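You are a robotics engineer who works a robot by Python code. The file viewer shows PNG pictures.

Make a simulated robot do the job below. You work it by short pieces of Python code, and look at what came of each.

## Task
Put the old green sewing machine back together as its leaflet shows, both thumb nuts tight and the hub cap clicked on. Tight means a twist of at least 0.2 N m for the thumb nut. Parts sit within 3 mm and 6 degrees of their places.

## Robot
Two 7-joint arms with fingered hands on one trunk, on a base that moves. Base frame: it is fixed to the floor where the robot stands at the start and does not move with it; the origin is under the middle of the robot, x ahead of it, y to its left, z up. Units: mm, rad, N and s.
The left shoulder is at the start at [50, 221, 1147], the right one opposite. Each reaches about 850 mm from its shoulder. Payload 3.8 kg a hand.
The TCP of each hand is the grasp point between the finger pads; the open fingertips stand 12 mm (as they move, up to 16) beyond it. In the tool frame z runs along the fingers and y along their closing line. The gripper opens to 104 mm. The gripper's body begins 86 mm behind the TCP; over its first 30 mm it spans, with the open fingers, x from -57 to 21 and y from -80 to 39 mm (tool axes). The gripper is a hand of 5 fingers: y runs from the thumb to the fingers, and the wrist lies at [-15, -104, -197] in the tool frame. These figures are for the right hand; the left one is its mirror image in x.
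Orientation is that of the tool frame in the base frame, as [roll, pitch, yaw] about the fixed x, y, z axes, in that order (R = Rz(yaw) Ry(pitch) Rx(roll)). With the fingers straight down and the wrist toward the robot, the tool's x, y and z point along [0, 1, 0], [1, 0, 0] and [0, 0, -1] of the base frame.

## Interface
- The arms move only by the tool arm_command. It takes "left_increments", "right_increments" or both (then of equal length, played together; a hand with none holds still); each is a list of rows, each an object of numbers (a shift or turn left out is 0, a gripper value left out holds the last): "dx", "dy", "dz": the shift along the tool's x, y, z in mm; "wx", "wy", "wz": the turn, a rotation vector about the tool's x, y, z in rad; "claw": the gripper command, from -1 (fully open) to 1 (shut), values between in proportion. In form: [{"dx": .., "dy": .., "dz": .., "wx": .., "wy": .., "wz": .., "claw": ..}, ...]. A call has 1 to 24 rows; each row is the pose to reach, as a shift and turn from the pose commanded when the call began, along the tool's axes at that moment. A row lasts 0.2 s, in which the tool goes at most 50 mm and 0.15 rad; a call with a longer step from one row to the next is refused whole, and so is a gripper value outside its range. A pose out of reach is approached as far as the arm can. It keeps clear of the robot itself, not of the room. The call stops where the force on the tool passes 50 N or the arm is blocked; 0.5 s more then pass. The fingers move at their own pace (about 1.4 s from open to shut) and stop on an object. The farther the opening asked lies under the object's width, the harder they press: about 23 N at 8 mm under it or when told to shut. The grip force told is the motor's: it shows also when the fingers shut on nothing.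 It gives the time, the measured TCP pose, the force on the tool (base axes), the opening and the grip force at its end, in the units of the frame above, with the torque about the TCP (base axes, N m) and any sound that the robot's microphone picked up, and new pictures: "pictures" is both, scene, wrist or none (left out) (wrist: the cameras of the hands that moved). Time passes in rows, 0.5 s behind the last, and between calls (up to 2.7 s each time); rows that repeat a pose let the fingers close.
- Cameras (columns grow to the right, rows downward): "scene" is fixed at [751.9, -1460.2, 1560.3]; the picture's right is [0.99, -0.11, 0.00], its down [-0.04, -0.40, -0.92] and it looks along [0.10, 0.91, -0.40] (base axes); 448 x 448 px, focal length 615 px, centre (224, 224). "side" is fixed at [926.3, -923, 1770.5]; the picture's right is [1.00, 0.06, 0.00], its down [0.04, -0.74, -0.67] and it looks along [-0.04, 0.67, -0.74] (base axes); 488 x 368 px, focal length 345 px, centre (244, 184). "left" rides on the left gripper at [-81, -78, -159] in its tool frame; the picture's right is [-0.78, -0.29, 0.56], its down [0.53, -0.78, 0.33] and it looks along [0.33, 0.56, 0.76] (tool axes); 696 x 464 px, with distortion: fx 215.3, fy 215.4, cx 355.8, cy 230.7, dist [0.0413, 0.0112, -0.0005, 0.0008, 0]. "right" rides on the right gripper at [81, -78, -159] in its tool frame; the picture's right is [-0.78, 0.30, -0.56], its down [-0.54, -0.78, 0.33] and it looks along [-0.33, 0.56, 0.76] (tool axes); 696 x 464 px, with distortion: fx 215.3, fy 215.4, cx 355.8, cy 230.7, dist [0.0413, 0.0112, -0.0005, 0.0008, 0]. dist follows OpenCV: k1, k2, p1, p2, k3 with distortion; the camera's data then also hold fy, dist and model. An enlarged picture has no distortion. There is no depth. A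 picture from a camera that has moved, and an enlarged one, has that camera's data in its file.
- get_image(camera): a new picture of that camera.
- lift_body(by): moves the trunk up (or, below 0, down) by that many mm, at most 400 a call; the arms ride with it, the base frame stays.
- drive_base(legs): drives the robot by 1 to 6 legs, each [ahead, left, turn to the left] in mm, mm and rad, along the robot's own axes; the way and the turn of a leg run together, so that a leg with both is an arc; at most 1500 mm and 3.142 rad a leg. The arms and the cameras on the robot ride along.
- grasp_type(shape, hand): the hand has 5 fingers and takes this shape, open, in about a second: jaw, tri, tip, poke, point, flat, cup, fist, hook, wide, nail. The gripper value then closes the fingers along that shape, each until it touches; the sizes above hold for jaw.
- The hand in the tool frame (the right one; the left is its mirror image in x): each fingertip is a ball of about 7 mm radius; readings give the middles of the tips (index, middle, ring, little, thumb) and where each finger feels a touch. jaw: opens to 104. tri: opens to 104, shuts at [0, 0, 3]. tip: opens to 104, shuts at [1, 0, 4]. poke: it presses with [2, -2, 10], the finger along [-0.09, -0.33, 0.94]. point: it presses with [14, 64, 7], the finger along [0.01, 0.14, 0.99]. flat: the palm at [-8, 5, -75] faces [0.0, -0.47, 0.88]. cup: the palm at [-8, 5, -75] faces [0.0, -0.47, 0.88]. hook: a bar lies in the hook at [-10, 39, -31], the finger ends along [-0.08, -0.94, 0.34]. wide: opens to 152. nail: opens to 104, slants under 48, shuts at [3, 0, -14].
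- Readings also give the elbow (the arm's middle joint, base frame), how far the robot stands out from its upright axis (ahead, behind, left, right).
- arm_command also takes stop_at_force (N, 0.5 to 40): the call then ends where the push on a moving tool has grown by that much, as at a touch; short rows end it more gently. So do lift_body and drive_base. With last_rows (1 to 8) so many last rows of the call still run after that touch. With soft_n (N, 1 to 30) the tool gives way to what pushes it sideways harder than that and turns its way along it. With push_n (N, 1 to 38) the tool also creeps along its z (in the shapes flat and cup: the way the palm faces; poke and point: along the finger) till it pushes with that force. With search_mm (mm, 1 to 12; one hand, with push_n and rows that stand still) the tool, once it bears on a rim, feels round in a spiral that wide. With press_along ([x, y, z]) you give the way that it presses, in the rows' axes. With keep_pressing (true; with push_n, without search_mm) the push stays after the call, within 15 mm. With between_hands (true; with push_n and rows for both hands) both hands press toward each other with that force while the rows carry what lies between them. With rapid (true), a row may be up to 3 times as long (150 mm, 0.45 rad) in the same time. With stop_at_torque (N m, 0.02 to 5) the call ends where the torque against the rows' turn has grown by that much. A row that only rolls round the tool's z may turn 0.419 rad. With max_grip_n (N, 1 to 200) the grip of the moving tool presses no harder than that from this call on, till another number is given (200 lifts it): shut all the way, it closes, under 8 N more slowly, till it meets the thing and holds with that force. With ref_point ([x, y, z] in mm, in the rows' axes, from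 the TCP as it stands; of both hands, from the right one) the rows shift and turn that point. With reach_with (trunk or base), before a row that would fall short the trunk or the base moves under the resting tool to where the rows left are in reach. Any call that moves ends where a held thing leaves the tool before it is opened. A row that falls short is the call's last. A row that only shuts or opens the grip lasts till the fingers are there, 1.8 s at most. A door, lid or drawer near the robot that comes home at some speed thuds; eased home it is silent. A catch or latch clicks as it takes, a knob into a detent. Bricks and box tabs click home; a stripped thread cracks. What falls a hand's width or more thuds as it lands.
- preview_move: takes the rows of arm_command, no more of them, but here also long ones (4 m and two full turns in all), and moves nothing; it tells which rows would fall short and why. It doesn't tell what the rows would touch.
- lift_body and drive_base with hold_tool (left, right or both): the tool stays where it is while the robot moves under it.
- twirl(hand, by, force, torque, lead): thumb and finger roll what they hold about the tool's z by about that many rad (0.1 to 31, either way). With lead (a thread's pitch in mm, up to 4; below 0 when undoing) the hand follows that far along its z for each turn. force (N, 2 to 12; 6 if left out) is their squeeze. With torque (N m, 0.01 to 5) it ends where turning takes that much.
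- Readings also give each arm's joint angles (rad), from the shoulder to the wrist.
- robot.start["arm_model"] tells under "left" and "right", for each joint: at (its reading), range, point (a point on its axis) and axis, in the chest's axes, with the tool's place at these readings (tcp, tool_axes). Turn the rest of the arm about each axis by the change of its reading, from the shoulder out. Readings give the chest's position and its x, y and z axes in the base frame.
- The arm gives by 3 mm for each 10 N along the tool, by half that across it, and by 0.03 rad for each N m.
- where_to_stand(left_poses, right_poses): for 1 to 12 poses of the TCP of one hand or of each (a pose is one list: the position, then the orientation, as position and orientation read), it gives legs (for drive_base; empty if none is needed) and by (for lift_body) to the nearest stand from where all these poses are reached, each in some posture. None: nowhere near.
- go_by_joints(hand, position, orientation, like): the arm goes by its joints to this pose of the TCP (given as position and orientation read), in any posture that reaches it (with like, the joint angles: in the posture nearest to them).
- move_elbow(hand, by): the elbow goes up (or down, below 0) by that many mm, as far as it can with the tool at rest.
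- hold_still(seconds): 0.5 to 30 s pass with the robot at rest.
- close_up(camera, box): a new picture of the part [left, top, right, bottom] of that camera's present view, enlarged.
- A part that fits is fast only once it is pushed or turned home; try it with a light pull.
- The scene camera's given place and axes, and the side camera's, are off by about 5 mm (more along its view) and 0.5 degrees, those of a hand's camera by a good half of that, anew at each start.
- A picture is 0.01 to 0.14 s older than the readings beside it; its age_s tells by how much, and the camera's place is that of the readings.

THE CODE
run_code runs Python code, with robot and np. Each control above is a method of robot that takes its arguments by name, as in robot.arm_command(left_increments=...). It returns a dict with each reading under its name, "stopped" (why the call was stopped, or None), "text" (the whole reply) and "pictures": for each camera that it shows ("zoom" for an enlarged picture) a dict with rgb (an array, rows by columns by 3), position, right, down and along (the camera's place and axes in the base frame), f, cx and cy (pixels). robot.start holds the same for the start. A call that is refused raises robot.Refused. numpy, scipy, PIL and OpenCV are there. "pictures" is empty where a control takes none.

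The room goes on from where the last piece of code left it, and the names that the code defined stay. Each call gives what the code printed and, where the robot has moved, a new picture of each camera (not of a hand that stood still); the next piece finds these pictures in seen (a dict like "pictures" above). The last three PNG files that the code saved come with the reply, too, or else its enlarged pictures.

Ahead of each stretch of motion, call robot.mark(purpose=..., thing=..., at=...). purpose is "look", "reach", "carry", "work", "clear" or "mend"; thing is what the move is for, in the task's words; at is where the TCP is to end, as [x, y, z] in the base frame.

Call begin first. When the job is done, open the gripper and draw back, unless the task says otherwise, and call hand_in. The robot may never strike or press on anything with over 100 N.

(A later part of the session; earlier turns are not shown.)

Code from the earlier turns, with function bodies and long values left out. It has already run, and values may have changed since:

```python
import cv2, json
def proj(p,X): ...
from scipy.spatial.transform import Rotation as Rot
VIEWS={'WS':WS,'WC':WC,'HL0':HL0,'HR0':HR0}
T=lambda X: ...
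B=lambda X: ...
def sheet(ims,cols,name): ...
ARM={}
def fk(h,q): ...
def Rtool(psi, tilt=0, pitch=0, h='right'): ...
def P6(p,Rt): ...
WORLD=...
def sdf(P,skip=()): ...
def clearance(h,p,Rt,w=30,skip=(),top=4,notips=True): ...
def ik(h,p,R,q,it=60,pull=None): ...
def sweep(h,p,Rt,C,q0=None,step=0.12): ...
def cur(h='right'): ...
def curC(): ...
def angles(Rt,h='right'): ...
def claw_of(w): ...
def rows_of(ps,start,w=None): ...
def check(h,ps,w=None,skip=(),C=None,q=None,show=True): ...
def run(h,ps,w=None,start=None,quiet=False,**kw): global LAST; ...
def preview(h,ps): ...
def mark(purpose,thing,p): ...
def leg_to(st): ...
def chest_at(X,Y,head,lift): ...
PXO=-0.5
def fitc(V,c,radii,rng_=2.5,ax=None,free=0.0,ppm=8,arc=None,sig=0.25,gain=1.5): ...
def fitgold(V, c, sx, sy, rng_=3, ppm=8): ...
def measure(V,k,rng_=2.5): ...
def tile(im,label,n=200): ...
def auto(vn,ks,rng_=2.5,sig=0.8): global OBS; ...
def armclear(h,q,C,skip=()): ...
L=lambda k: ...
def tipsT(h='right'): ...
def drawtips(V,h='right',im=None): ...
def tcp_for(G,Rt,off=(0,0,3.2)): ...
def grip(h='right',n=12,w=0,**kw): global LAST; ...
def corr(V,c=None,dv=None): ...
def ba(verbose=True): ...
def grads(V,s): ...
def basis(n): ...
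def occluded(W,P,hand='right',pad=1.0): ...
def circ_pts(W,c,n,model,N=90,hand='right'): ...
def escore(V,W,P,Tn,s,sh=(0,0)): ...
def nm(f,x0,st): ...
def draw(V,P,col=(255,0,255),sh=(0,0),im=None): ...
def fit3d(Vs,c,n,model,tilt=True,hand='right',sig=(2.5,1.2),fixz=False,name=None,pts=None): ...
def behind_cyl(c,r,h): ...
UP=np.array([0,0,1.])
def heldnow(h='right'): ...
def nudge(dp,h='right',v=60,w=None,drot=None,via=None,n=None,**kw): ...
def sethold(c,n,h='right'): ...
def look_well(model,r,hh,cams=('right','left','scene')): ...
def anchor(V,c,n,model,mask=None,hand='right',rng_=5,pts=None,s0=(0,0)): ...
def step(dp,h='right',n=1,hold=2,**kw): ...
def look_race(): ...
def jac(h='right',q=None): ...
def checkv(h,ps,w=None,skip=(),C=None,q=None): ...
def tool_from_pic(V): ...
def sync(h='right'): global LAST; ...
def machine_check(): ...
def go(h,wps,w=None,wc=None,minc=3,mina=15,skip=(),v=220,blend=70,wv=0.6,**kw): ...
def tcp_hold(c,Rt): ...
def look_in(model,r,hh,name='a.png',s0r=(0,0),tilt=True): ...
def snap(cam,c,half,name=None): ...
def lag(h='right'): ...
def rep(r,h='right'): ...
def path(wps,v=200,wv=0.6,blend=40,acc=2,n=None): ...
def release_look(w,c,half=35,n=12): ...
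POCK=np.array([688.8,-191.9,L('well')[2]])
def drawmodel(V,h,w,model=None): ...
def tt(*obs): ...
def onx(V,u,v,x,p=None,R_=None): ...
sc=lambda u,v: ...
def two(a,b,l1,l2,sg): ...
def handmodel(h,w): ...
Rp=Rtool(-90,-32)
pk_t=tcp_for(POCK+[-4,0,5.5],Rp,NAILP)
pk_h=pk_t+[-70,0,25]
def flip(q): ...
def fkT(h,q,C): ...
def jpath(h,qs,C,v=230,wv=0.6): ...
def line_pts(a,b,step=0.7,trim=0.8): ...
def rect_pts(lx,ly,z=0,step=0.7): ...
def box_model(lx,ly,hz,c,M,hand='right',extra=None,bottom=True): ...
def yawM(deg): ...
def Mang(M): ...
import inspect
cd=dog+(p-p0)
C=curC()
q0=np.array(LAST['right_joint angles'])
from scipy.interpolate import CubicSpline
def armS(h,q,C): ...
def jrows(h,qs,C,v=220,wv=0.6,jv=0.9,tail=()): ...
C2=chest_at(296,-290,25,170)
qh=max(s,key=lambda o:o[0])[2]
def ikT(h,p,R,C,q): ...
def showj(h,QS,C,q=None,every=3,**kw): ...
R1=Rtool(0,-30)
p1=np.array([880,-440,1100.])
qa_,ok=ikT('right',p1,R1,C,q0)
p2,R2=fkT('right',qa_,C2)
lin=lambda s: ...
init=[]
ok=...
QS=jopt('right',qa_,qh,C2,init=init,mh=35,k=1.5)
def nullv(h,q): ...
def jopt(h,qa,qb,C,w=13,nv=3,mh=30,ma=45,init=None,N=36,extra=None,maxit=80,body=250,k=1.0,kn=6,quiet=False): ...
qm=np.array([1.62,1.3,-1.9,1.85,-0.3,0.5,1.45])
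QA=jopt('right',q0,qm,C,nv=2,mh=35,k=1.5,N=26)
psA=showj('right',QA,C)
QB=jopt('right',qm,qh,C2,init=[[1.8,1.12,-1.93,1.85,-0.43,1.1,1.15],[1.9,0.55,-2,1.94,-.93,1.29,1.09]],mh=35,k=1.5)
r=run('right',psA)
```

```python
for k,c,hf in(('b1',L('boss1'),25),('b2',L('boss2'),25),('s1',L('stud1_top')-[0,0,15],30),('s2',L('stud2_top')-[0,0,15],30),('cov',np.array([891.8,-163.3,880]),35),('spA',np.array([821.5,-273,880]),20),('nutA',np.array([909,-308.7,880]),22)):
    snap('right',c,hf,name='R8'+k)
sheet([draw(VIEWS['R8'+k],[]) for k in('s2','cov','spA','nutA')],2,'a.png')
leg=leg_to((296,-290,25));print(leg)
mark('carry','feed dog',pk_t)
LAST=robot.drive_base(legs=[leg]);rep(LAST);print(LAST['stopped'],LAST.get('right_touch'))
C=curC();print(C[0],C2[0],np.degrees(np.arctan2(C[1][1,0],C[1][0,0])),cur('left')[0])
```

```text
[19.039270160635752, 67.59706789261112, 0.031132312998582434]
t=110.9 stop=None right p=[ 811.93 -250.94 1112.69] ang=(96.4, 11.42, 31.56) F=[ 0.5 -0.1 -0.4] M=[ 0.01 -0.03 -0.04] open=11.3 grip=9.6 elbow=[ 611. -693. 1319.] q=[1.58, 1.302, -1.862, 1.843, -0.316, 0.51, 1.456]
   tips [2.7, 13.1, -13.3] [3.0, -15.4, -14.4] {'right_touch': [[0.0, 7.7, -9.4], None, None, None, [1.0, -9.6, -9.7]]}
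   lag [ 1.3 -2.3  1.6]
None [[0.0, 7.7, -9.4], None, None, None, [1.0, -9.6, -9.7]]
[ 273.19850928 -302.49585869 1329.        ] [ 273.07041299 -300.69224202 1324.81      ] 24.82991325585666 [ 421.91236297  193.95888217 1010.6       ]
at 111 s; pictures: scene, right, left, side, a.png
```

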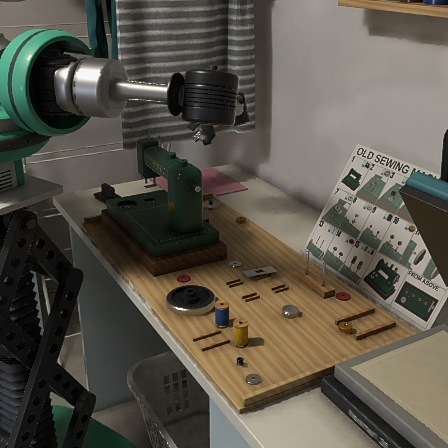

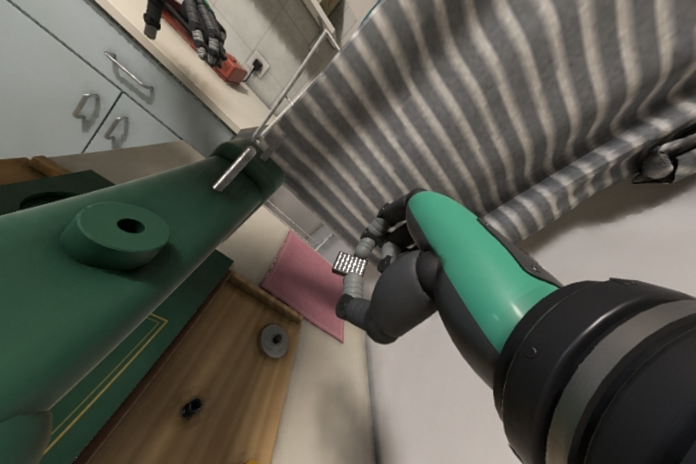

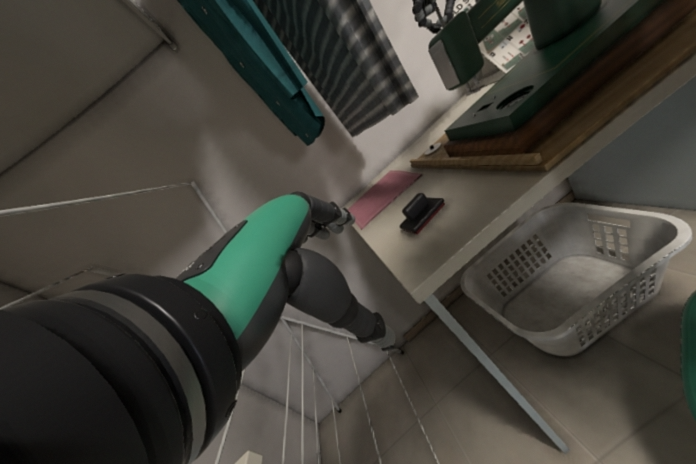

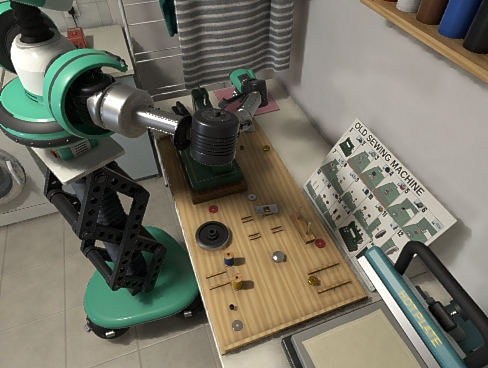

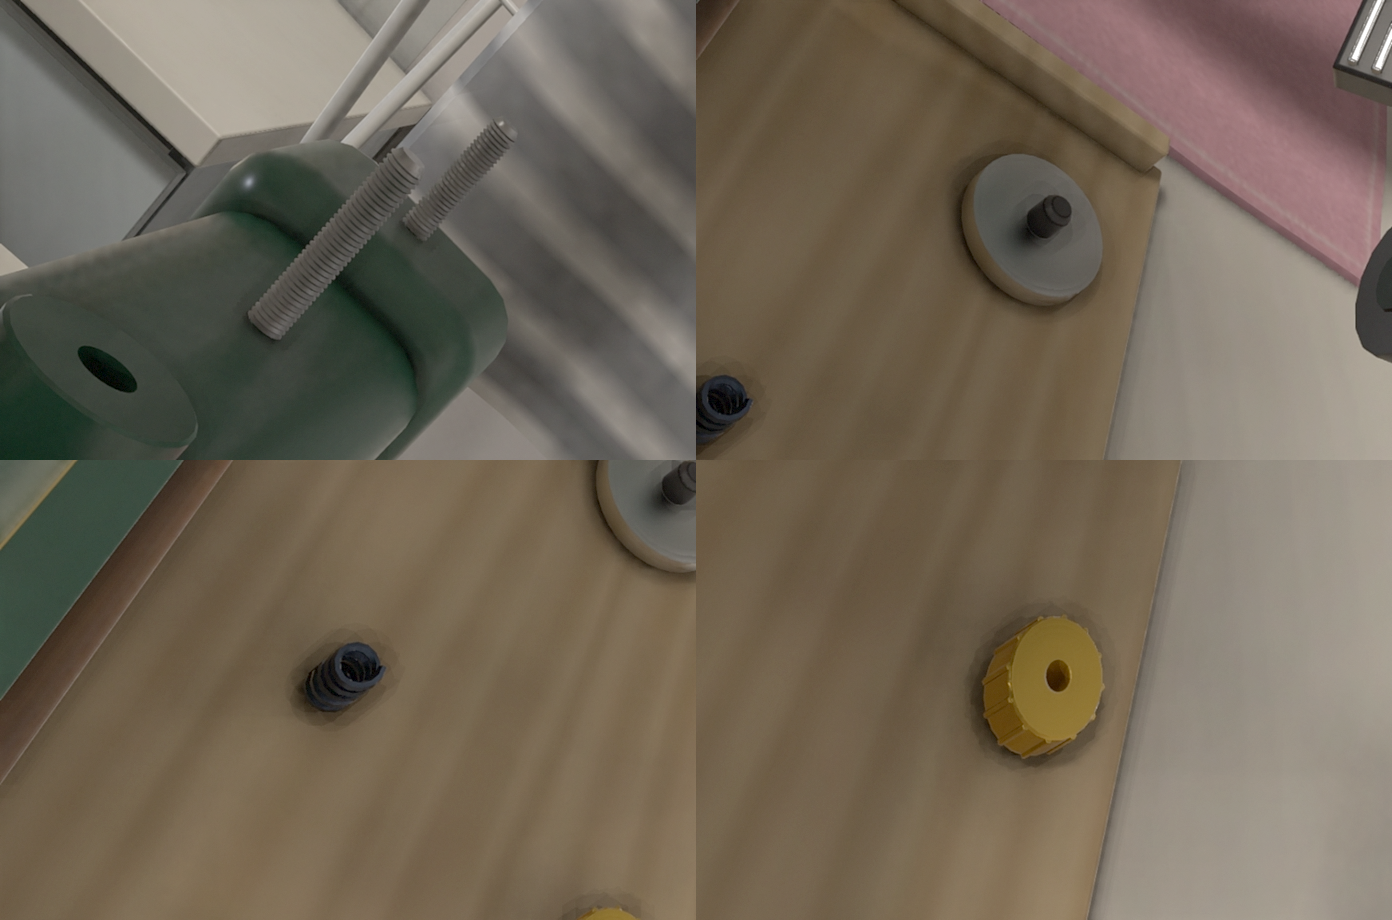

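```python
for k,c,hf in(('b1',L('boss1'),25),('s1',L('stud1_top')-[0,0,15],30),('s2',L('stud2_top')-[0,0,15],30),('cov',np.array([891.8,-163.3,880]),35),('spA',np.array([821.5,-273,880]),20)):
    snap('right',c,hf,name='R9'+k)
q0=np.array(LAST['right_joint angles']);C=curC()
def fix_ends(ps,h,pa,pb):
    # blend out the model's small offsets at both ends
    n=len(ps);P=np.array([p for p,_ in ps]);s=np.r_[0,np.cumsum(np.linalg.norm(np.diff(P,axis=0),axis=1))];s/=s[-1]
    f0=fkT(h,np.array(LAST[h+'_joint angles']),curC());d0=pa[0]-f0[0];r0=Rot.from_matrix(pa[1]@f0[1].T).as_rotvec();d1=pb[0]-ps[-1][0];r1=Rot.from_matrix(pb[1]@ps[-1][1].T).as_rotvec()
    return [(p+d0*(1-t)+d1*t,Rot.from_rotvec(r0*(1-t)+r1*t).as_matrix()@R) for (p,R),t in zip(ps,s)]
hov=pk_h+[12,0,0]
s=sweep('right',hov,Rp,C,q0=qh);qh=max(s,key=lambda o:o[0])[2];print(qh)
QB=jopt('right',q0,qh,C,init=QB[1:-1],mh=35,k=1.5);psB=showj('right',QB,C,every=6)
psB=fix_ends(psB,'right',cur(),(hov,Rp));check('right',psB,13);preview('right',psB)
```

```text
[ 1.67 -0.13 -2.25  1.67 -1.53  1.7   0.81]
cost 0.81 hand [65 68 65 58 53 49 44 42 39 36 35 35 37 35 35 35 37 40 41 42 41 41 38 36
 35 35 35 36 37 38 38 38 39 40 36 29] arm 45.0 body 265.0
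0 [ 811. -251. 1115.] [98. 12. 31.] [ 1.58  1.3  -1.86  1.84 -0.32  0.52  1.45] 0.0 
6 [ 767. -228. 1137.] [134.  26.  22.] [ 1.64  1.17 -1.81  1.77 -0.44  0.89  1.22] 0.04 
12 [ 706. -226. 1155.] [172.  27.   7.] [ 1.75  0.97 -1.79  1.73 -0.61  1.32  1.02] 0.07 
18 [ 609. -227. 1111.] [-160.    2.   -7.] [ 1.87  0.61 -1.91  1.92 -0.89  1.45  1.23] 0.03 
24 [ 614. -225. 1016.] [-123.  -20.  -10.] [ 1.79  0.19 -2.11  1.84 -1.24  1.56  1.08] 0.0 
30 [ 631. -195.  968.] [-91. -31.  -1.] [ 1.7  -0.14 -2.27  1.68 -1.48  1.66  0.82] 0.03 
33 [ 631. -193.  967.] [-90. -32.  -0.] [ 1.7  -0.16 -2.28  1.67 -1.49  1.66  0.81] 0.04 
right 34 rows; ik True hand ('wrist/towel', 23.6) 21 arm (45, 'towel') margin 0.24 q [ 1.7  -0.16 -2.28  1.67 -1.49  1.66  0.81] elbow [ 631. -304. 1344.]
right hand would fall short: row 16, 17, 18 (row 16: the arm would meet the robot's body; short by 1.0 mm and 0.541 rad; another posture of the arm reaches the last pose; with reach_with the robot looks for a place from which the rows are in reach)
right fingertips at the last pose, as now bent (base frame): [[658.0, 60.0, 980.0], [621.0, 60.0, 1013.0], [603.0, 54.0, 1011.0], [591.0, 50.0, 1008.0], [645.0, 86.0, 981.0]]
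at 111 s; pictures: scene, side, 687_zoom.png, 689_zoom.png, 691_zoom.png
```

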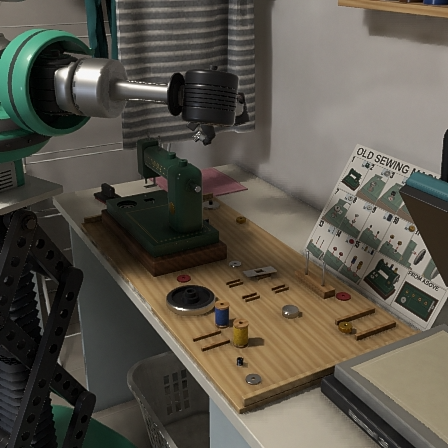

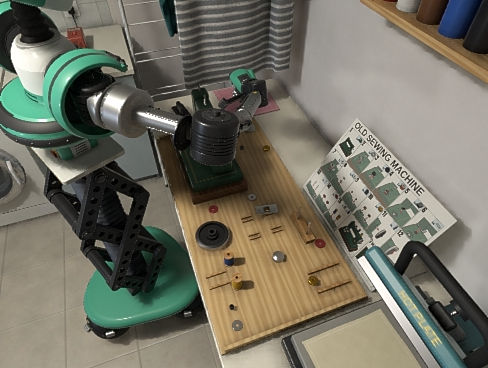

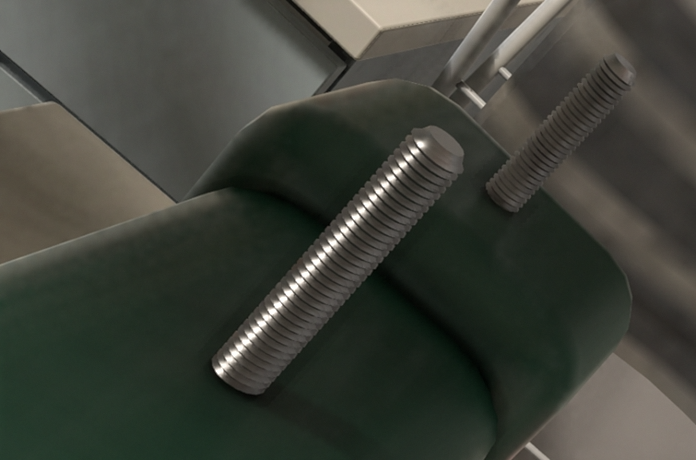

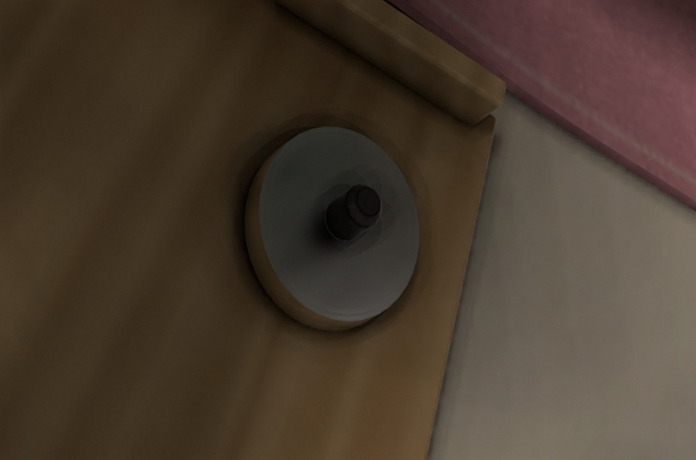

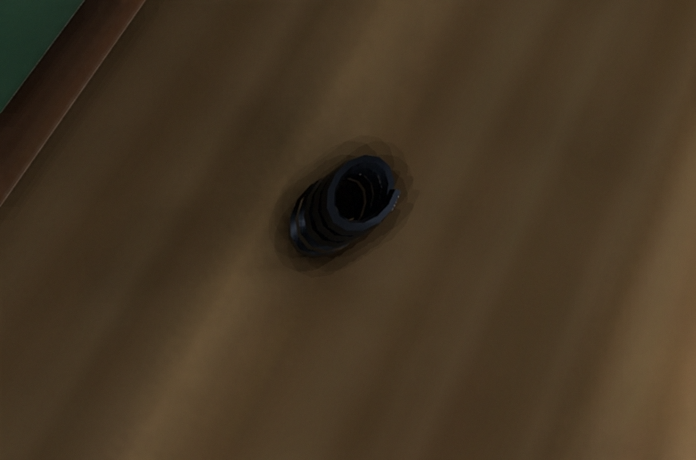

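```python
def pv(h,ps,start=None):
    idx=np.unique(np.round(np.linspace(0,len(ps)-1,min(24,len(ps)))).astype(int))
    t=robot.preview_move(**{h+'_increments':rows_of([ps[i] for i in idx],cur(h))})['text'].split('\n')[0];return t
for n in(26,27,28,29,30,31,34):
    print(n,psB[n-1][0].round(),np.round(angles(psB[n-1][1])),pv('right',psB[:n])[:170])
print(pv('right',psB+[(pk_t+[-30,0,10],Rp),(pk_t,Rp)]))
print(pv('right',psB[:26]+[(pk_t+[-30,0,10],Rp),(pk_t,Rp)]))
print(robot.where_to_stand(right_poses=[P6(pk_t,Rp),P6(hov,Rp)])['text'])
```

```text
26 [ 618. -221. 1003.] [-116.  -23.   -9.] every row is in reach
27 [ 622. -216.  993.] [-110.  -25.   -7.] every row is in reach
28 [ 626. -210.  983.] [-103.  -28.   -5.] every row is in reach
29 [ 628. -203.  975.] [-97. -30.  -3.] every row is in reach
30 [ 630. -197.  970.] [-93. -31.  -1.] right hand would fall short: row 24 (row 24: the arm would meet the robot's body; short by 0.0 mm and 0.576 rad; another posture of the arm reaches the last pose; with re
31 [ 630. -194.  967.] [-91. -32.  -1.] right hand would fall short: row 23, 24 (row 23: the arm would meet the robot's body; short by 2.0 mm and 0.611 rad; another posture of the arm reaches the last pose; wit
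34 [ 630. -192.  966.] [-90. -32.  -0.] right hand would fall short: row 21, 22, 23, 24 (row 21: the arm would meet the robot's body; short by 2.0 mm and 0.611 rad; another posture of the arm reaches the last p
right hand would fall short: row 20, 21, 22, 23, 24 (row 20: the arm would meet the robot's body; short by 2.0 mm and 0.611 rad; the last pose is in reach with the trunk moved by -50.0 mm; with reach_with the robot looks for a place from which the rows are in reach)
right hand would fall short: row 23, 24 (row 23: the arm would meet the robot's body; short by 5.0 mm and 0.367 rad; the last pose is in reach with the trunk moved by -50.0 mm; with reach_with the robot looks for a place from which the rows are in reach)
legs: []
by: -100.0
at 111 s; pictures: scene, side
```

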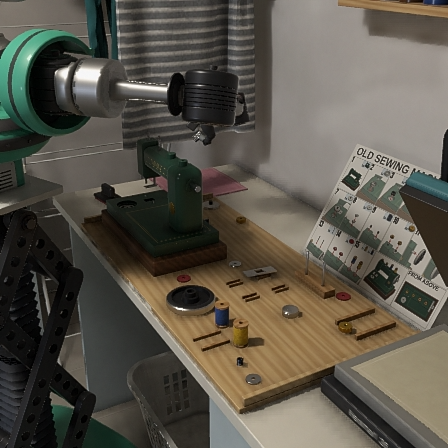

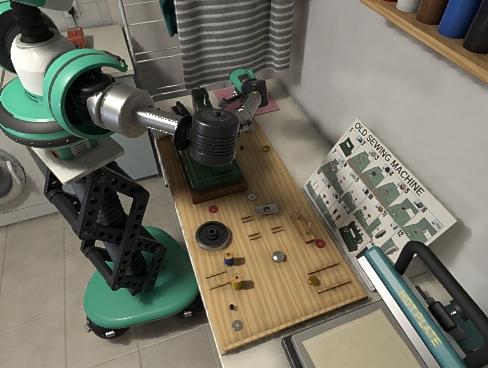

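```python
def follow(h,ps,C=None,q=None):
    C=curC() if C is None else C;q=np.array(LAST[h+'_joint angles']) if q is None else q;out=[]
    for p,R in ps: q,ok=ikT(h,p,R,C,q);out.append(q)
    return np.array(out)
Qf=follow('right',psB);base_=psB[:26][::2]+[psB[25]];qb=Qf[25];print(qb.round(2),Qf[28].round(2),Qf[29].round(2))
for j,val in((5,1.95),(1,-0.38),(6,0.2),(4,-2.2),(0,1.3),(2,-2.5),(3,2.3)):
    qs=[qb+(np.eye(7)[j]*(val-qb[j]))*t for t in np.linspace(.1,1,10)];ex=[fkT('right',q,C) for q in qs]
    t=pv('right',base_+ex);Q2=follow('right',base_+ex);m=__import__('re').search(r'row (\d+)',t)
    print(j+1,val,t[:150],Q2[int(m.group(1))-1].round(2) if m else Q2[-1].round(2))
```

```text
[ 1.77  0.12 -2.14  1.81 -1.29  1.58  1.03] [ 1.72 -0.08 -2.24  1.71 -1.44  1.64  0.87] [ 1.71 -0.13 -2.26  1.69 -1.47  1.65  0.84]
6 1.95 every row is in reach [ 1.86  0.06 -2.22  1.81 -1.22  1.86  1.  ]
2 -0.38 right hand would fall short: row 23, 24 (row 23: the arm would meet the robot's body; short by 6.0 mm and 2.478 rad; another posture of the arm reache [ 1.69 -0.28 -2.1   1.81 -1.36  1.66  1.05]
7 0.2 right hand would fall short: row 22, 23, 24 (row 22: the arm would meet the robot's body; short by 0.0 mm and 0.925 rad; another posture of the arm re [ 1.73  0.15 -2.1   1.81 -1.34  1.62  0.38]
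5 -2.2 every row is in reach [ 1.96 -0.03 -2.32  1.81 -2.01  1.39  1.14]
1 1.3 every row is in reach [ 1.4   0.05 -2.23  1.81 -1.19  1.47  1.  ]
3 -2.5 every row is in reach [ 1.71  0.19 -2.42  1.81 -1.37  1.66  1.05]
4 2.3 every row is in reach [ 1.77  0.12 -2.14  2.3  -1.3   1.58  1.03]
at 111 s; pictures: scene, side
```

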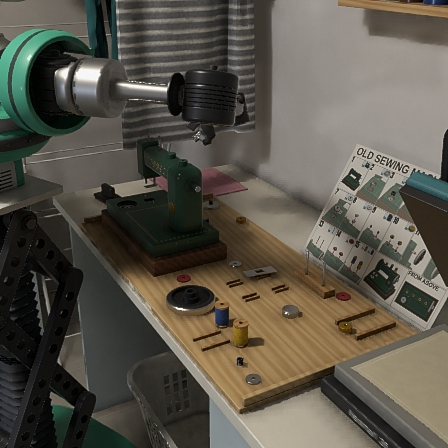

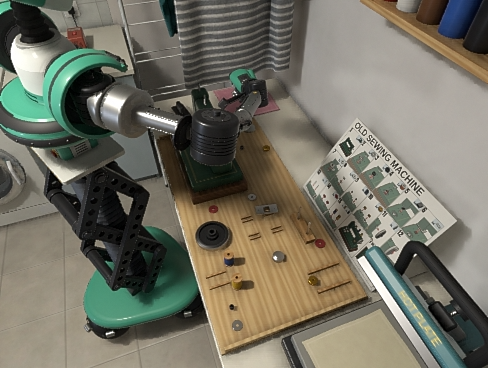

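```python
import re
def segd(p,a,b):
    t=np.clip((p-a)@(b-a)/((b-a)@(b-a)),0,1);return np.linalg.norm(p-a-t*(b-a))
def camfore(q,h='right'):
    p,R,P,A=fk(h,q);c=p+R@np.array([81 if h=='right' else -81,-78,-159.]);return round(segd(c,P[3],P[5]))
def probe(base_,qb,qt,n=10):
    ex=[fkT('right',qb+(np.array(qt)-qb)*t,C) for t in np.linspace(1/n,1,n)];t=pv('right',base_+ex);Q2=follow('right',base_+ex);m=re.search(r'row (\d+)',t)
    i=int(m.group(1))-1 if m else -1;q=Q2[i];p,R=fkT('right',q,C)
    print('FAIL' if m else 'ok  ',q.round(2),'camfore',camfore(q),'tcp',p.round(),'wrist',(p+R@[-15,-104,-197]).round(),t[t.find('(')+8:][:45] if m else '')
base_=psB[:22][::2]+[psB[21]];qb=Qf[21];print(qb.round(2),camfore(Qf[28]),camfore(Qf[29]))
for q6,q7 in((1.2,-.3),(1.4,-.3),(1.6,-.3),(1.8,0),(1.95,.3),(1.95,.8)):
    qt=qb.copy();qt[5]=q6;qt[6]=q7;probe(base_,qb,qt,12)
for q1,q2,q3,q4 in((1.7,-.38,-2.2,1.7),(1.3,-.38,-2.1,1.3),(1.5,-.38,-2.2,1.5),(2.0,-.38,-2.2,1.7),(1.7,-.38,-1.8,1.7)):
    qt=np.array([q1,q2,q3,q4,-1.4,1.2,1.2]);probe(base_,qb,qt,12)
```

```text
[ 1.84  0.39 -2.01  1.91 -1.07  1.49  1.21] 81 82
ok   [ 1.62  0.46 -1.79  1.91 -1.26  1.38 -0.22] camfore 107 tcp [ 549. -134. 1055.] wrist [ 623. -150. 1266.] 
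FAIL [ 1.67  0.44 -1.84  1.91 -1.2   1.55 -0.11] camfore 107 tcp [ 561. -180. 1053.] wrist [ 623. -150. 1266.]  joint 4 at its end (1 is at the shoulder); s
FAIL [ 1.7   0.44 -1.87  1.91 -1.17  1.7  -0.12] camfore 107 tcp [ 569. -219. 1060.] wrist [ 623. -150. 1266.]  joint 4 at its end (1 is at the shoulder); s
FAIL [ 1.76  0.42 -1.93  1.91 -1.12  1.86  0.03] camfore 106 tcp [ 588. -262. 1076.] wrist [ 623. -150. 1266.]  joint 4 at its end (1 is at the shoulder); s
ok   [ 1.83  0.39 -2.    1.91 -1.08  1.96  0.31] camfore 100 tcp [ 610. -291. 1093.] wrist [ 623. -150. 1266.] 
ok   [ 1.89  0.36 -2.06  1.91 -1.04  1.91  0.78] camfore 78 tcp [ 626. -300. 1100.] wrist [ 623. -150. 1266.] 
ok   [ 1.6  -0.31 -2.14  1.7  -1.51  1.31  1.21] camfore 80 tcp [ 467. -110.  925.] wrist [ 405.  -75. 1137.] 
ok   [ 1.33 -0.4  -2.13  1.3  -1.36  1.17  1.19] camfore 87 tcp [408. -51. 869.] wrist [ 418.  -14. 1089.] 
ok   [ 1.45 -0.35 -2.17  1.5  -1.46  1.25  1.21] camfore 83 tcp [448. -89. 886.] wrist [ 415.  -47. 1103.] 
ok   [ 1.82 -0.27 -2.1   1.7  -1.59  1.38  1.21] camfore 75 tcp [ 566.  -64. 1007.] wrist [ 449.  -54. 1197.] 
ok   [ 1.72 -0.38 -1.81  1.7  -1.38  1.19  1.2 ] camfore 86 tcp [ 346.  -14. 1041.] wrist [ 348.  -40. 1263.]
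at 111 s; pictures: scene, side
```

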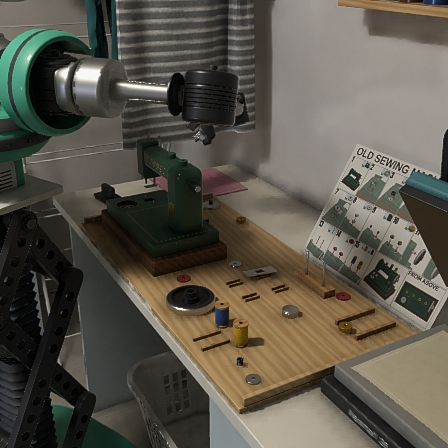

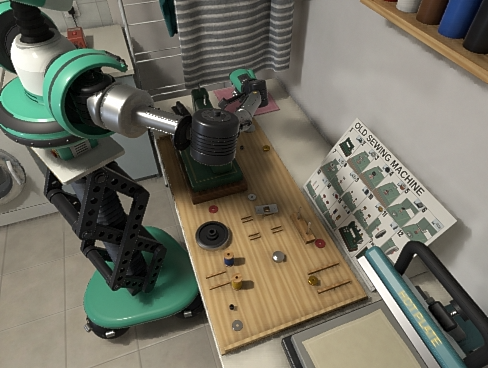

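```python
def trial(d,Rr=Rp,show=True):
    d=np.array(d,float);b=[(p+d*i/7,R) for i,(p,R) in enumerate(psB[:22][::3])]
    ex=path([b[-1],(hov+d,Rr),(pk_t+d+[0,0,10],Rr),(pk_t+d,Rr)],n=15,blend=10);ps=b+ex
    t=pv('right',ps);Q2=follow('right',ps);m=re.search(r'row (\d+)',t);i=int(m.group(1))-1 if m else -1
    if show: print(d,'FAIL %d'%i if m else 'ok  ',Q2[i].round(2),'end',Q2[-1].round(2) if m else '',t[t.find('(')+8:][:150] if m else '')
    return not m
for d in([0,0,0],[0,0,30],[0,0,60],[0,0,100],[0,-50,0],[0,-100,0],[50,0,0],[-50,0,0],[0,50,0],[0,0,-40],[50,-50,50]): trial(d)
```

```text
[0. 0. 0.] FAIL 19 [ 1.7  -0.14 -2.27  1.67 -1.49  1.67  0.82] end [ 1.65 -0.12 -2.35  1.53 -1.57  1.61  0.67]  the arm would meet the robot's body; short by 1.0 mm and 0.628 rad; the last pose is in reach with the trunk moved by -50.0 mm; with reach_with the r
[ 0.  0. 30.] FAIL 19 [ 1.76 -0.11 -2.21  1.73 -1.46  1.71  0.82] end [ 1.71 -0.08 -2.3   1.59 -1.55  1.65  0.66]  the arm would meet the robot's body; short by 1.0 mm and 0.611 rad; the last pose is in reach with the trunk moved by -50.0 mm; with reach_with the r
[ 0.  0. 60.] FAIL 19 [ 1.81 -0.07 -2.16  1.78 -1.43  1.75  0.81] end [ 1.77 -0.04 -2.25  1.65 -1.53  1.69  0.66]  the arm would meet the robot's body; short by 1.0 mm and 0.681 rad; another posture of the arm reaches the last pose; with reach_with the robot looks
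[  0.   0. 100.] FAIL 19 [ 1.88 -0.03 -2.09  1.83 -1.38  1.82  0.79] end [ 1.84  0.01 -2.19  1.71 -1.5   1.76  0.64]  joint 4 at its end (1 is at the shoulder); short by 2.0 mm and 2.601 rad; another posture of the arm reaches the last pose; with reach_with the robot
[  0. -50.   0.] FAIL 19 [ 1.69  0.01 -2.26  1.87 -1.58  1.69  0.91] end [ 1.66  0.04 -2.35  1.72 -1.67  1.62  0.75]  the arm would meet the robot's body; short by 2.0 mm and 1.885 rad; the last pose is in reach with the trunk moved by -100.0 mm; with reach_with the 
[   0. -100.    0.] FAIL 19 [ 1.66  0.17 -2.27  2.04 -1.7   1.73  0.97] end [ 1.64  0.21 -2.35  1.89 -1.79  1.66  0.8 ]  the arm would meet the robot's body; short by 1.0 mm and 0.262 rad; the last pose is in reach with the trunk moved by -150.0 mm; with reach_with the 
[50.  0.  0.] FAIL 19 [ 1.69 -0.07 -2.28  1.6  -1.55  1.67  0.7 ] end [ 1.63 -0.06 -2.35  1.42 -1.63  1.6   0.54]  the arm would meet the robot's body; short by 1.0 mm and 0.314 rad; the last pose is in reach with the trunk moved by 50.0 mm; with reach_with the ro
[-50.   0.   0.] FAIL 19 [ 1.71 -0.24 -2.25  1.72 -1.41  1.66  0.94] end [ 1.67 -0.2  -2.35  1.6  -1.49  1.6   0.79]  the arm would meet the robot's body; short by 1.0 mm and 0.716 rad; another posture of the arm reaches the last pose; with reach_with the robot looks
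[ 0. 50.  0.] FAIL 19 [ 1.69 -0.29 -2.28  1.45 -1.41  1.67  0.72] end [ 1.62 -0.27 -2.37  1.29 -1.49  1.61  0.56]  the arm would meet the robot's body; short by 1.0 mm and 0.559 rad; the last pose is in reach with the trunk moved by -50.0 mm; with reach_with the r
[  0.   0. -40.] FAIL 19 [ 1.61 -0.19 -2.33  1.58 -1.52  1.62  0.82] end [ 1.56 -0.17 -2.42  1.42 -1.59  1.55  0.66]  the arm would meet the robot's body; short by 1.0 mm and 0.454 rad; the last pose is in reach with the trunk moved by 50.0 mm; with reach_with the ro
[ 50. -50.  50.] FAIL 19 [ 1.78  0.15 -2.19  1.88 -1.6   1.77  0.75] end [ 1.74  0.17 -2.27  1.73 -1.7   1.69  0.59]  the arm would meet the robot's body; short by 0.0 mm and 0.384 rad; the last pose is in reach with the trunk moved by -100.0 mm; with reach_with the
at 111 s; pictures: scene, side
```

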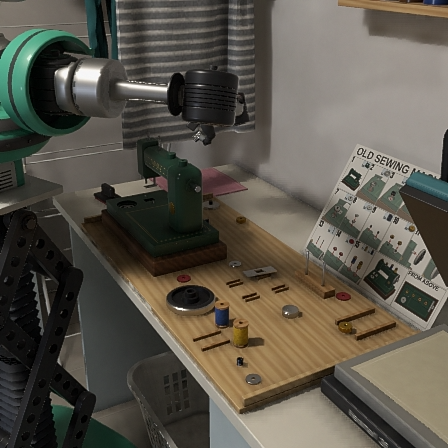

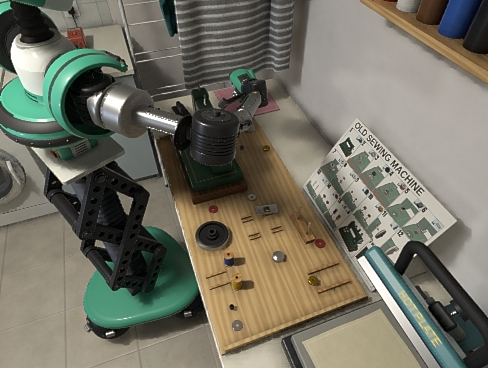

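```python
def rows_of(ps,start,w=None):
    p0,R0=start;out=[];prev=np.zeros(3)
    for i,(p,R) in enumerate(ps):
        d=R0.T@(p-p0);wv=Rot.from_matrix(R0.T@R).as_rotvec();a=np.linalg.norm(wv)
        if a>1e-6: wv=min((wv*(1+2*np.pi*k/a) for k in(-1,0,1)),key=lambda x:np.linalg.norm(x-prev))
        prev=wv;row=dict(zip(('dx','dy','dz','wx','wy','wz'),map(float,np.r_[d,wv])))
        if w is not None: row['claw']=claw_of(w)
        out.append(row)
    return out
print(pv('right',psB));trial([0,0,0])
print([round(float(np.linalg.norm(b[0]-a[0]))) for a,b in zip(psB,psB[1:])],[round(float(Rot.from_matrix(a[1].T@b[1]).magnitude()),2) for a,b in zip(psB,psB[1:])])
```

```text
every row is in reach
[0. 0. 0.] ok   [ 1.65 -0.12 -2.35  1.53 -1.57  1.61  0.67] end  
[4, 8, 11, 11, 10, 10, 10, 10, 10, 10, 11, 12, 14, 17, 19, 21, 21, 20, 19, 18, 17, 16, 15, 14, 13, 12, 12, 12, 8, 4, 2, 1, 0] [0.04, 0.08, 0.12, 0.12, 0.12, 0.12, 0.12, 0.12, 0.12, 0.12, 0.12, 0.12, 0.12, 0.12, 0.12, 0.12, 0.12, 0.12, 0.12, 0.12, 0.12, 0.12, 0.12, 0.12, 0.12, 0.12, 0.12, 0.12, 0.08, 0.04, 0.02, 0.01, 0.0]
at 111 s; pictures: scene, side
```

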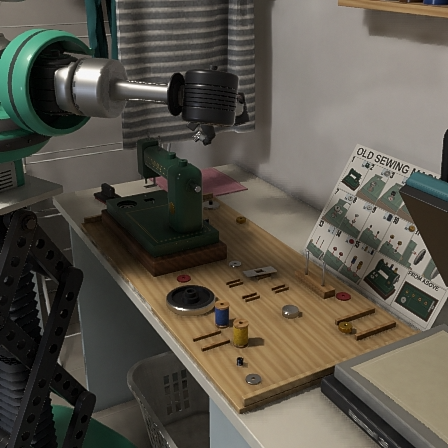

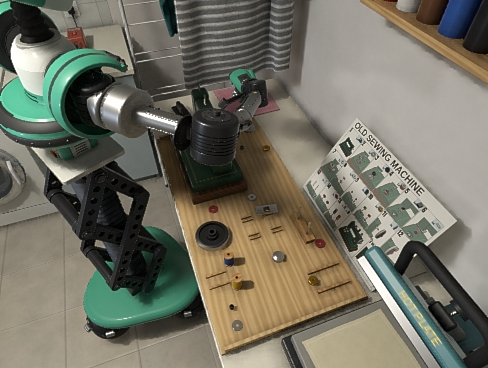

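```python
src=inspect.getsource(jopt).replace("Sh,_=handmodel(h,w);Sh=Sh[::2] if extra is None else np.r_[Sh[::2],extra]","Sh,Lb=handmodel(h,w);Sh=Sh[(np.arange(len(Sh))%2==0)|np.isin(Lb,['wrist','cam','flange'])];Sh=Sh if extra is None else np.r_[Sh,extra]")
exec(src);JOPT_SRC=src
def run(h,ps,w=None,start=None,quiet=False,**kw):
    global LAST
    start=cur(h) if start is None else start;k=-(-len(ps)//24);m=-(-len(ps)//k)
    for i in range(0,len(ps),m):
        ch=ps[i:i+m];r=robot.arm_command(**{h+'_increments':rows_of(ch,start,w)},**kw);LAST=r;start=ch[-1]
        if r['stopped']: break
    if not quiet: rep(r,h)
    return r
QB=jopt('right',q0,qh,C,init=QB[1:-1],mh=35,k=1.5);psB,_=jrows('right',QB,C)
psB=fix_ends(psB,'right',cur(),(hov,Rp));check('right',psB,13);t=pv('right',psB);print(t)
assert 'every row' in t
mark('carry','feed dog',pk_t)
r=run('right',psB);print(r.get('right_touch'))
c0,n0=heldnow()
Vs=[snap(cm,(c0+POCK)/2,50) for cm in('right','left','scene','side')]
sheet([draw(V,[]) for V in Vs],2,'a.png')
```

```text
cost 0.77 hand [65 68 64 57 51 45 40 39 38 36 35 35 36 35 35 36 37 40 43 43 42 41 40 38
 36 35 35 35 36 37 37 38 38 39 37 29] arm 56.0 body 264.0
right 34 rows; ik True hand ('little/bed', 31.9) 33 arm (57, 'towel') margin 0.24 q [ 1.7  -0.16 -2.28  1.67 -1.5   1.67  0.81] elbow [ 632. -304. 1343.]
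every row is in reach
t=118.3 stop=None right p=[ 632.88 -193.82  967.06] ang=(-90.15, -31.97, -0.26) F=[-0.8 -0.8 -0.8] M=[ 0.03 -0.01 -0.03] open=11.4 grip=9.3 elbow=[ 652. -337. 1299.] q=[1.527, -0.026, -2.122, 1.676, -1.698, 1.855, 0.808]
   tips [2.7, 13.1, -13.3] [2.0, -16.2, -13.2] {'right_touch': [[-0.5, 7.6, -7.7], None, None, None, [-0.1, -10.1, -10.5]], "right joints allow a turn about the tool's z of": [2.967, -2.269]}
   lag [-1.9 -0.6  0.8]
[[-0.5, 7.6, -7.7], None, None, None, [-0.1, -10.1, -10.5]]
at 118 s; pictures: scene, right, side, a.png
```

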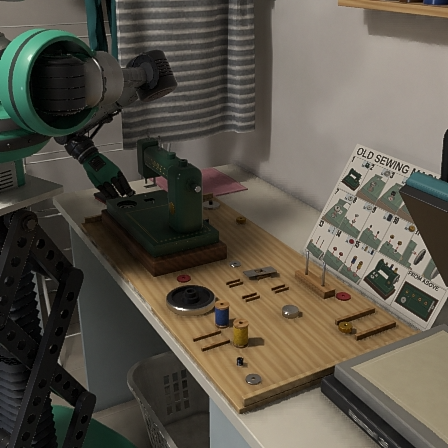

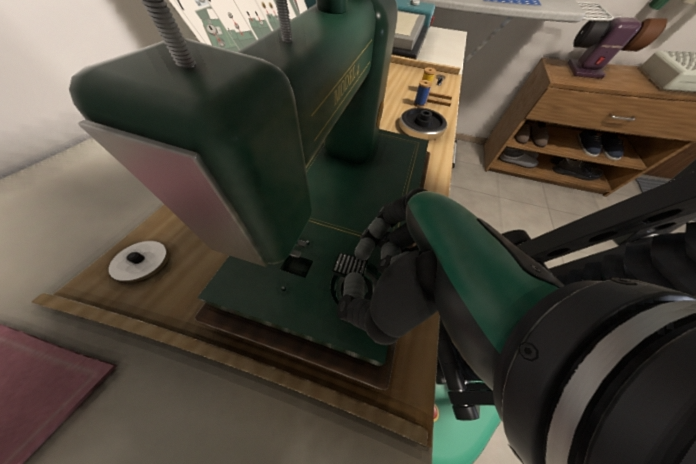

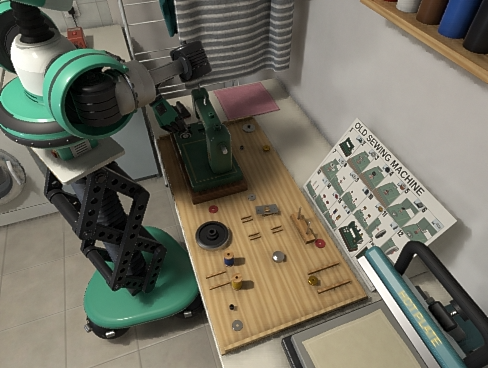

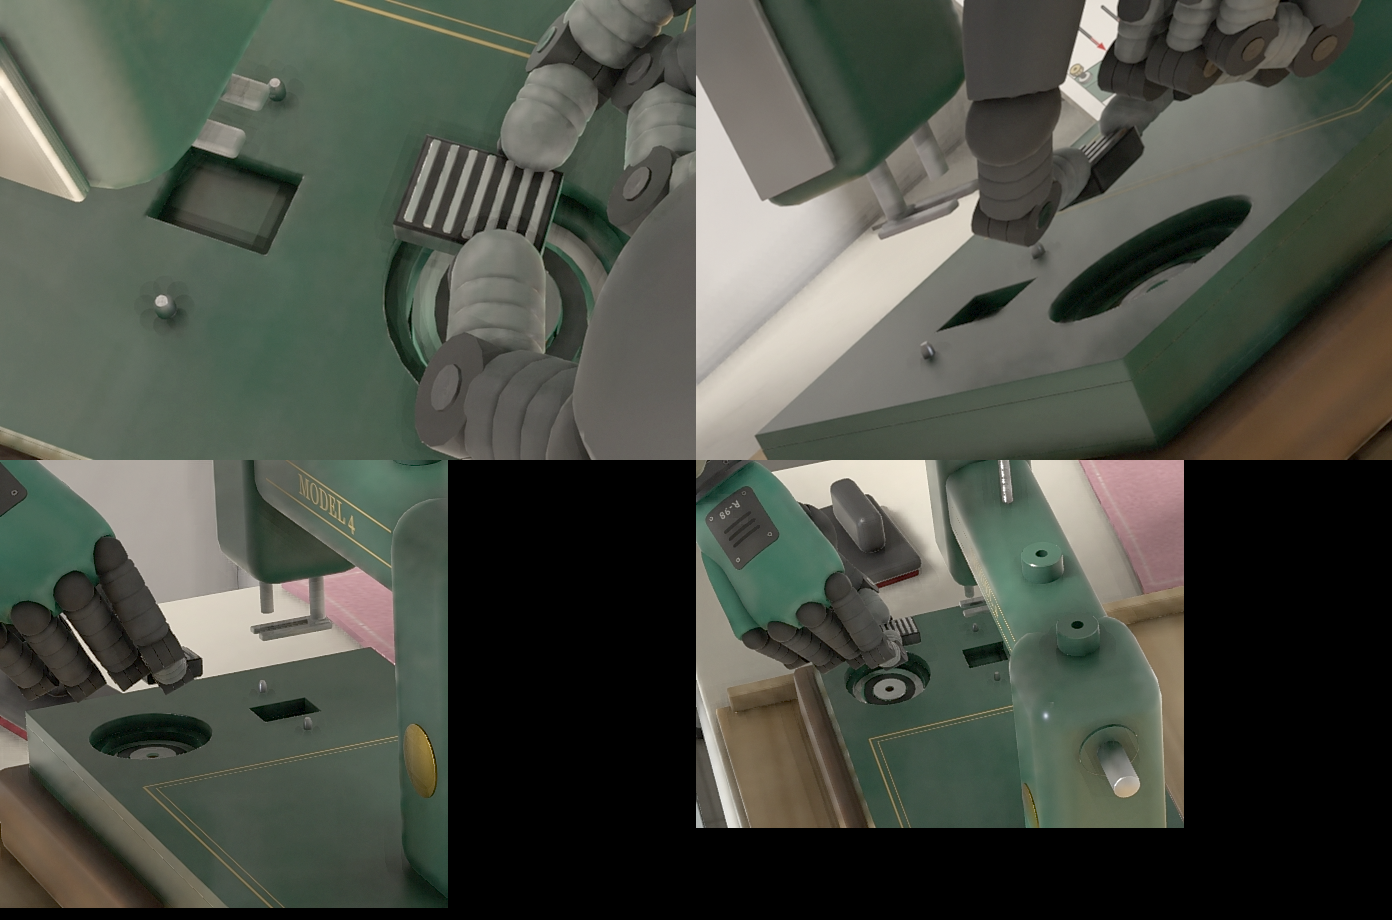

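```python
Vd=[snap(cm,c0,20) for cm in('right','left','scene','side')]
for V,k in zip(Vs,'rlcs'): VIEWS['HV'+k]=V
def up(V,c,half,size=640,gain=1.8):
    W=corr(V);u,v=proj(W,B(c))+PXO;z=(B(c)-W['position'])@W['along'];s=half*W['f']/z;k=size/(2*s)
    M=np.array([[k,0,size/2-k*u],[0,k,size/2-k*v]]);im=cv2.warpAffine(V['rgb'],M,(size,size),flags=cv2.INTER_CUBIC)
    return (255*(im/255.)**(1/gain)).astype(np.uint8),M
def updraw(V,c,half,P=(),size=640,gain=1.8,P2=()):
    im,M=up(V,c,half,size,gain)
    for PP,col in((P,(255,0,255)),(P2,(0,255,255))):
        if len(PP):
            for u,v in (proj(corr(V),B(PP))+PXO+V.get('sh',(0,0)))@M[:,:2].T+M[:,2]: cv2.circle(im,(int(round(u*16)),int(round(v*16))),18,col,-1,cv2.LINE_AA,4)
    return im,M
UPS=[updraw(V,c0,24,size=560) for V in Vd];sheet([u[0] for u in UPS],2,'a.png');print(c0)
```

```text
[ 632.92061224 -193.47164774  978.24302121]
at 118 s; pictures: a.png
```

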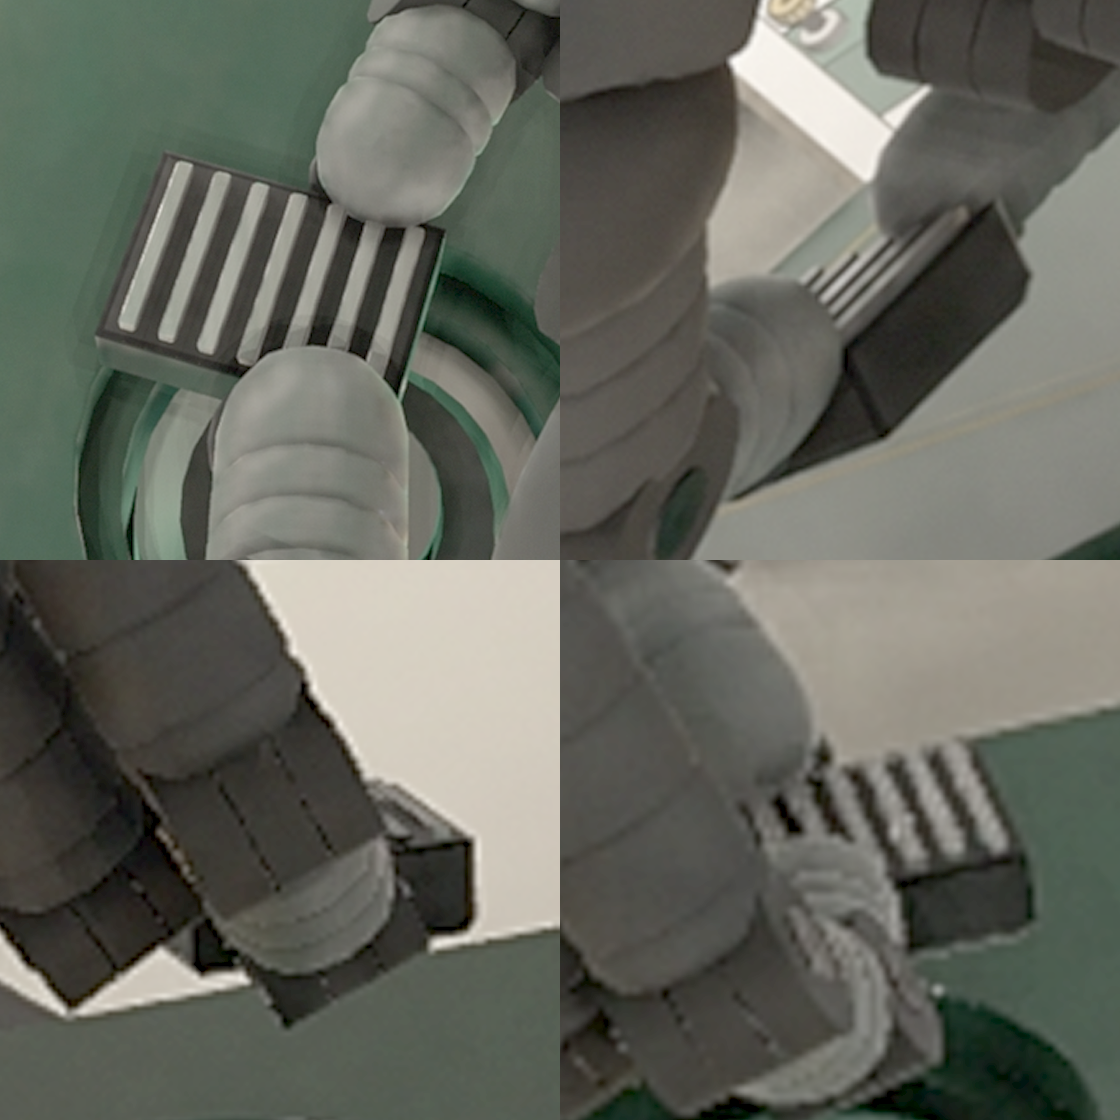

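```python
from scipy.optimize import least_squares
print(POCK)
E,_=rect_pts(27.2,19.0,0,0.5);PKP=(np.concatenate([e[0] for e in E])+POCK,np.concatenate([e[1] for e in E]))
def vis_mask(W,P,hand=True):
    o=T(W['position']);ok=np.ones(len(P),bool)
    for t in np.linspace(0.02,1,60):
        X=P+(o-P)*t*min(1,330/np.linalg.norm(o-P[0]));d,ks=sdf(X,[k for k in WORLD if k not in('head','foot','arm','pillar','needle')]);ok&=d[:,:-1].min(1)>0.5
    if hand: ok&=~occluded(W,P,'right')
    return ok
Vp=[snap(cm,POCK,22) for cm in('right','left','scene','side')]
for V in Vp: print(V['cam'],anchor(V,POCK,UP,None,vis_mask,pts=PKP,rng_=9).round(1),round(V['f']),len(V['anch']))
sheet([updraw(V,POCK,24,P2=V['anch'],size=500)[0] for V in Vp],2,'b.png')
for V,A in zip(Vd,Vp): V['sh']=A['sh']*V['f']/A['f']
pick={0:[((1,-1,0),(165,153)),((1,1,0),(97,338)),((-1,-1,0),(445,231)),((1,1,1),(103,366))],
1:[((-1,-1,0),(1000-560,201)),((-1,-1,1),(1031-560,277)),((-1,1,0),(846-560,349)),((-1,1,1),(884-560,437))],
2:[((1,-1,0),(472,839-560)),((1,-1,1),(473,929-560)),((-1,-1,1),(198,972-560))],
3:[((1,-1,0),(1023-560,855-560)),((1,-1,1),(1034-560,918-560)),((1,1,0),(977-560,738-560))]}
def resid(x):
    M=Rot.from_rotvec(x[3:6]).as_matrix().T;o=[]
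    for k,L_ in pick.items():
        V=Vd[k];A=UPS[k][1]
        for (a,b,c_),uv in L_:
            P=x[:3]+np.array([a*x[6]/2,b*x[7]/2,-c_*x[8]])@M;o+=list(((proj(corr(V),B(P))+PXO+V['sh'])@A[:,:2].T+A[:,2]-uv)/11.7)
    return np.array(o)
s=least_squares(resid,np.r_[c0,0,0,0,25.7,17.7,7]);x=s.x;print(x[:3].round(2),np.degrees(x[3:6]).round(1),x[6:].round(2),s.fun.round(1))
```

```text
[ 688.8        -191.9         942.73545528]
right [ 7.4 -2.8] 1286 107
left [-6.  8.] 1304 174
scene [0.3 0. ] 3691 174
side [ 0.4 -0.1] 2070 131
[ 634.37 -192.18  978.06] [-2.3  0.5  0.7] [25.24 17.76  7.56] [ 0.   0.1 -0.1 -0.2 -0.4  0.3 -0.2  0.2 -0.  -0.3  0.4  0.2 -0.1  0.2
 -0.1 -0.4 -0.3 -0.1  0.1 -0.6  0.  -0.   0.2 -0.1  0.1  0.7 -0.3  0.2]
at 118 s; pictures: b.png
```

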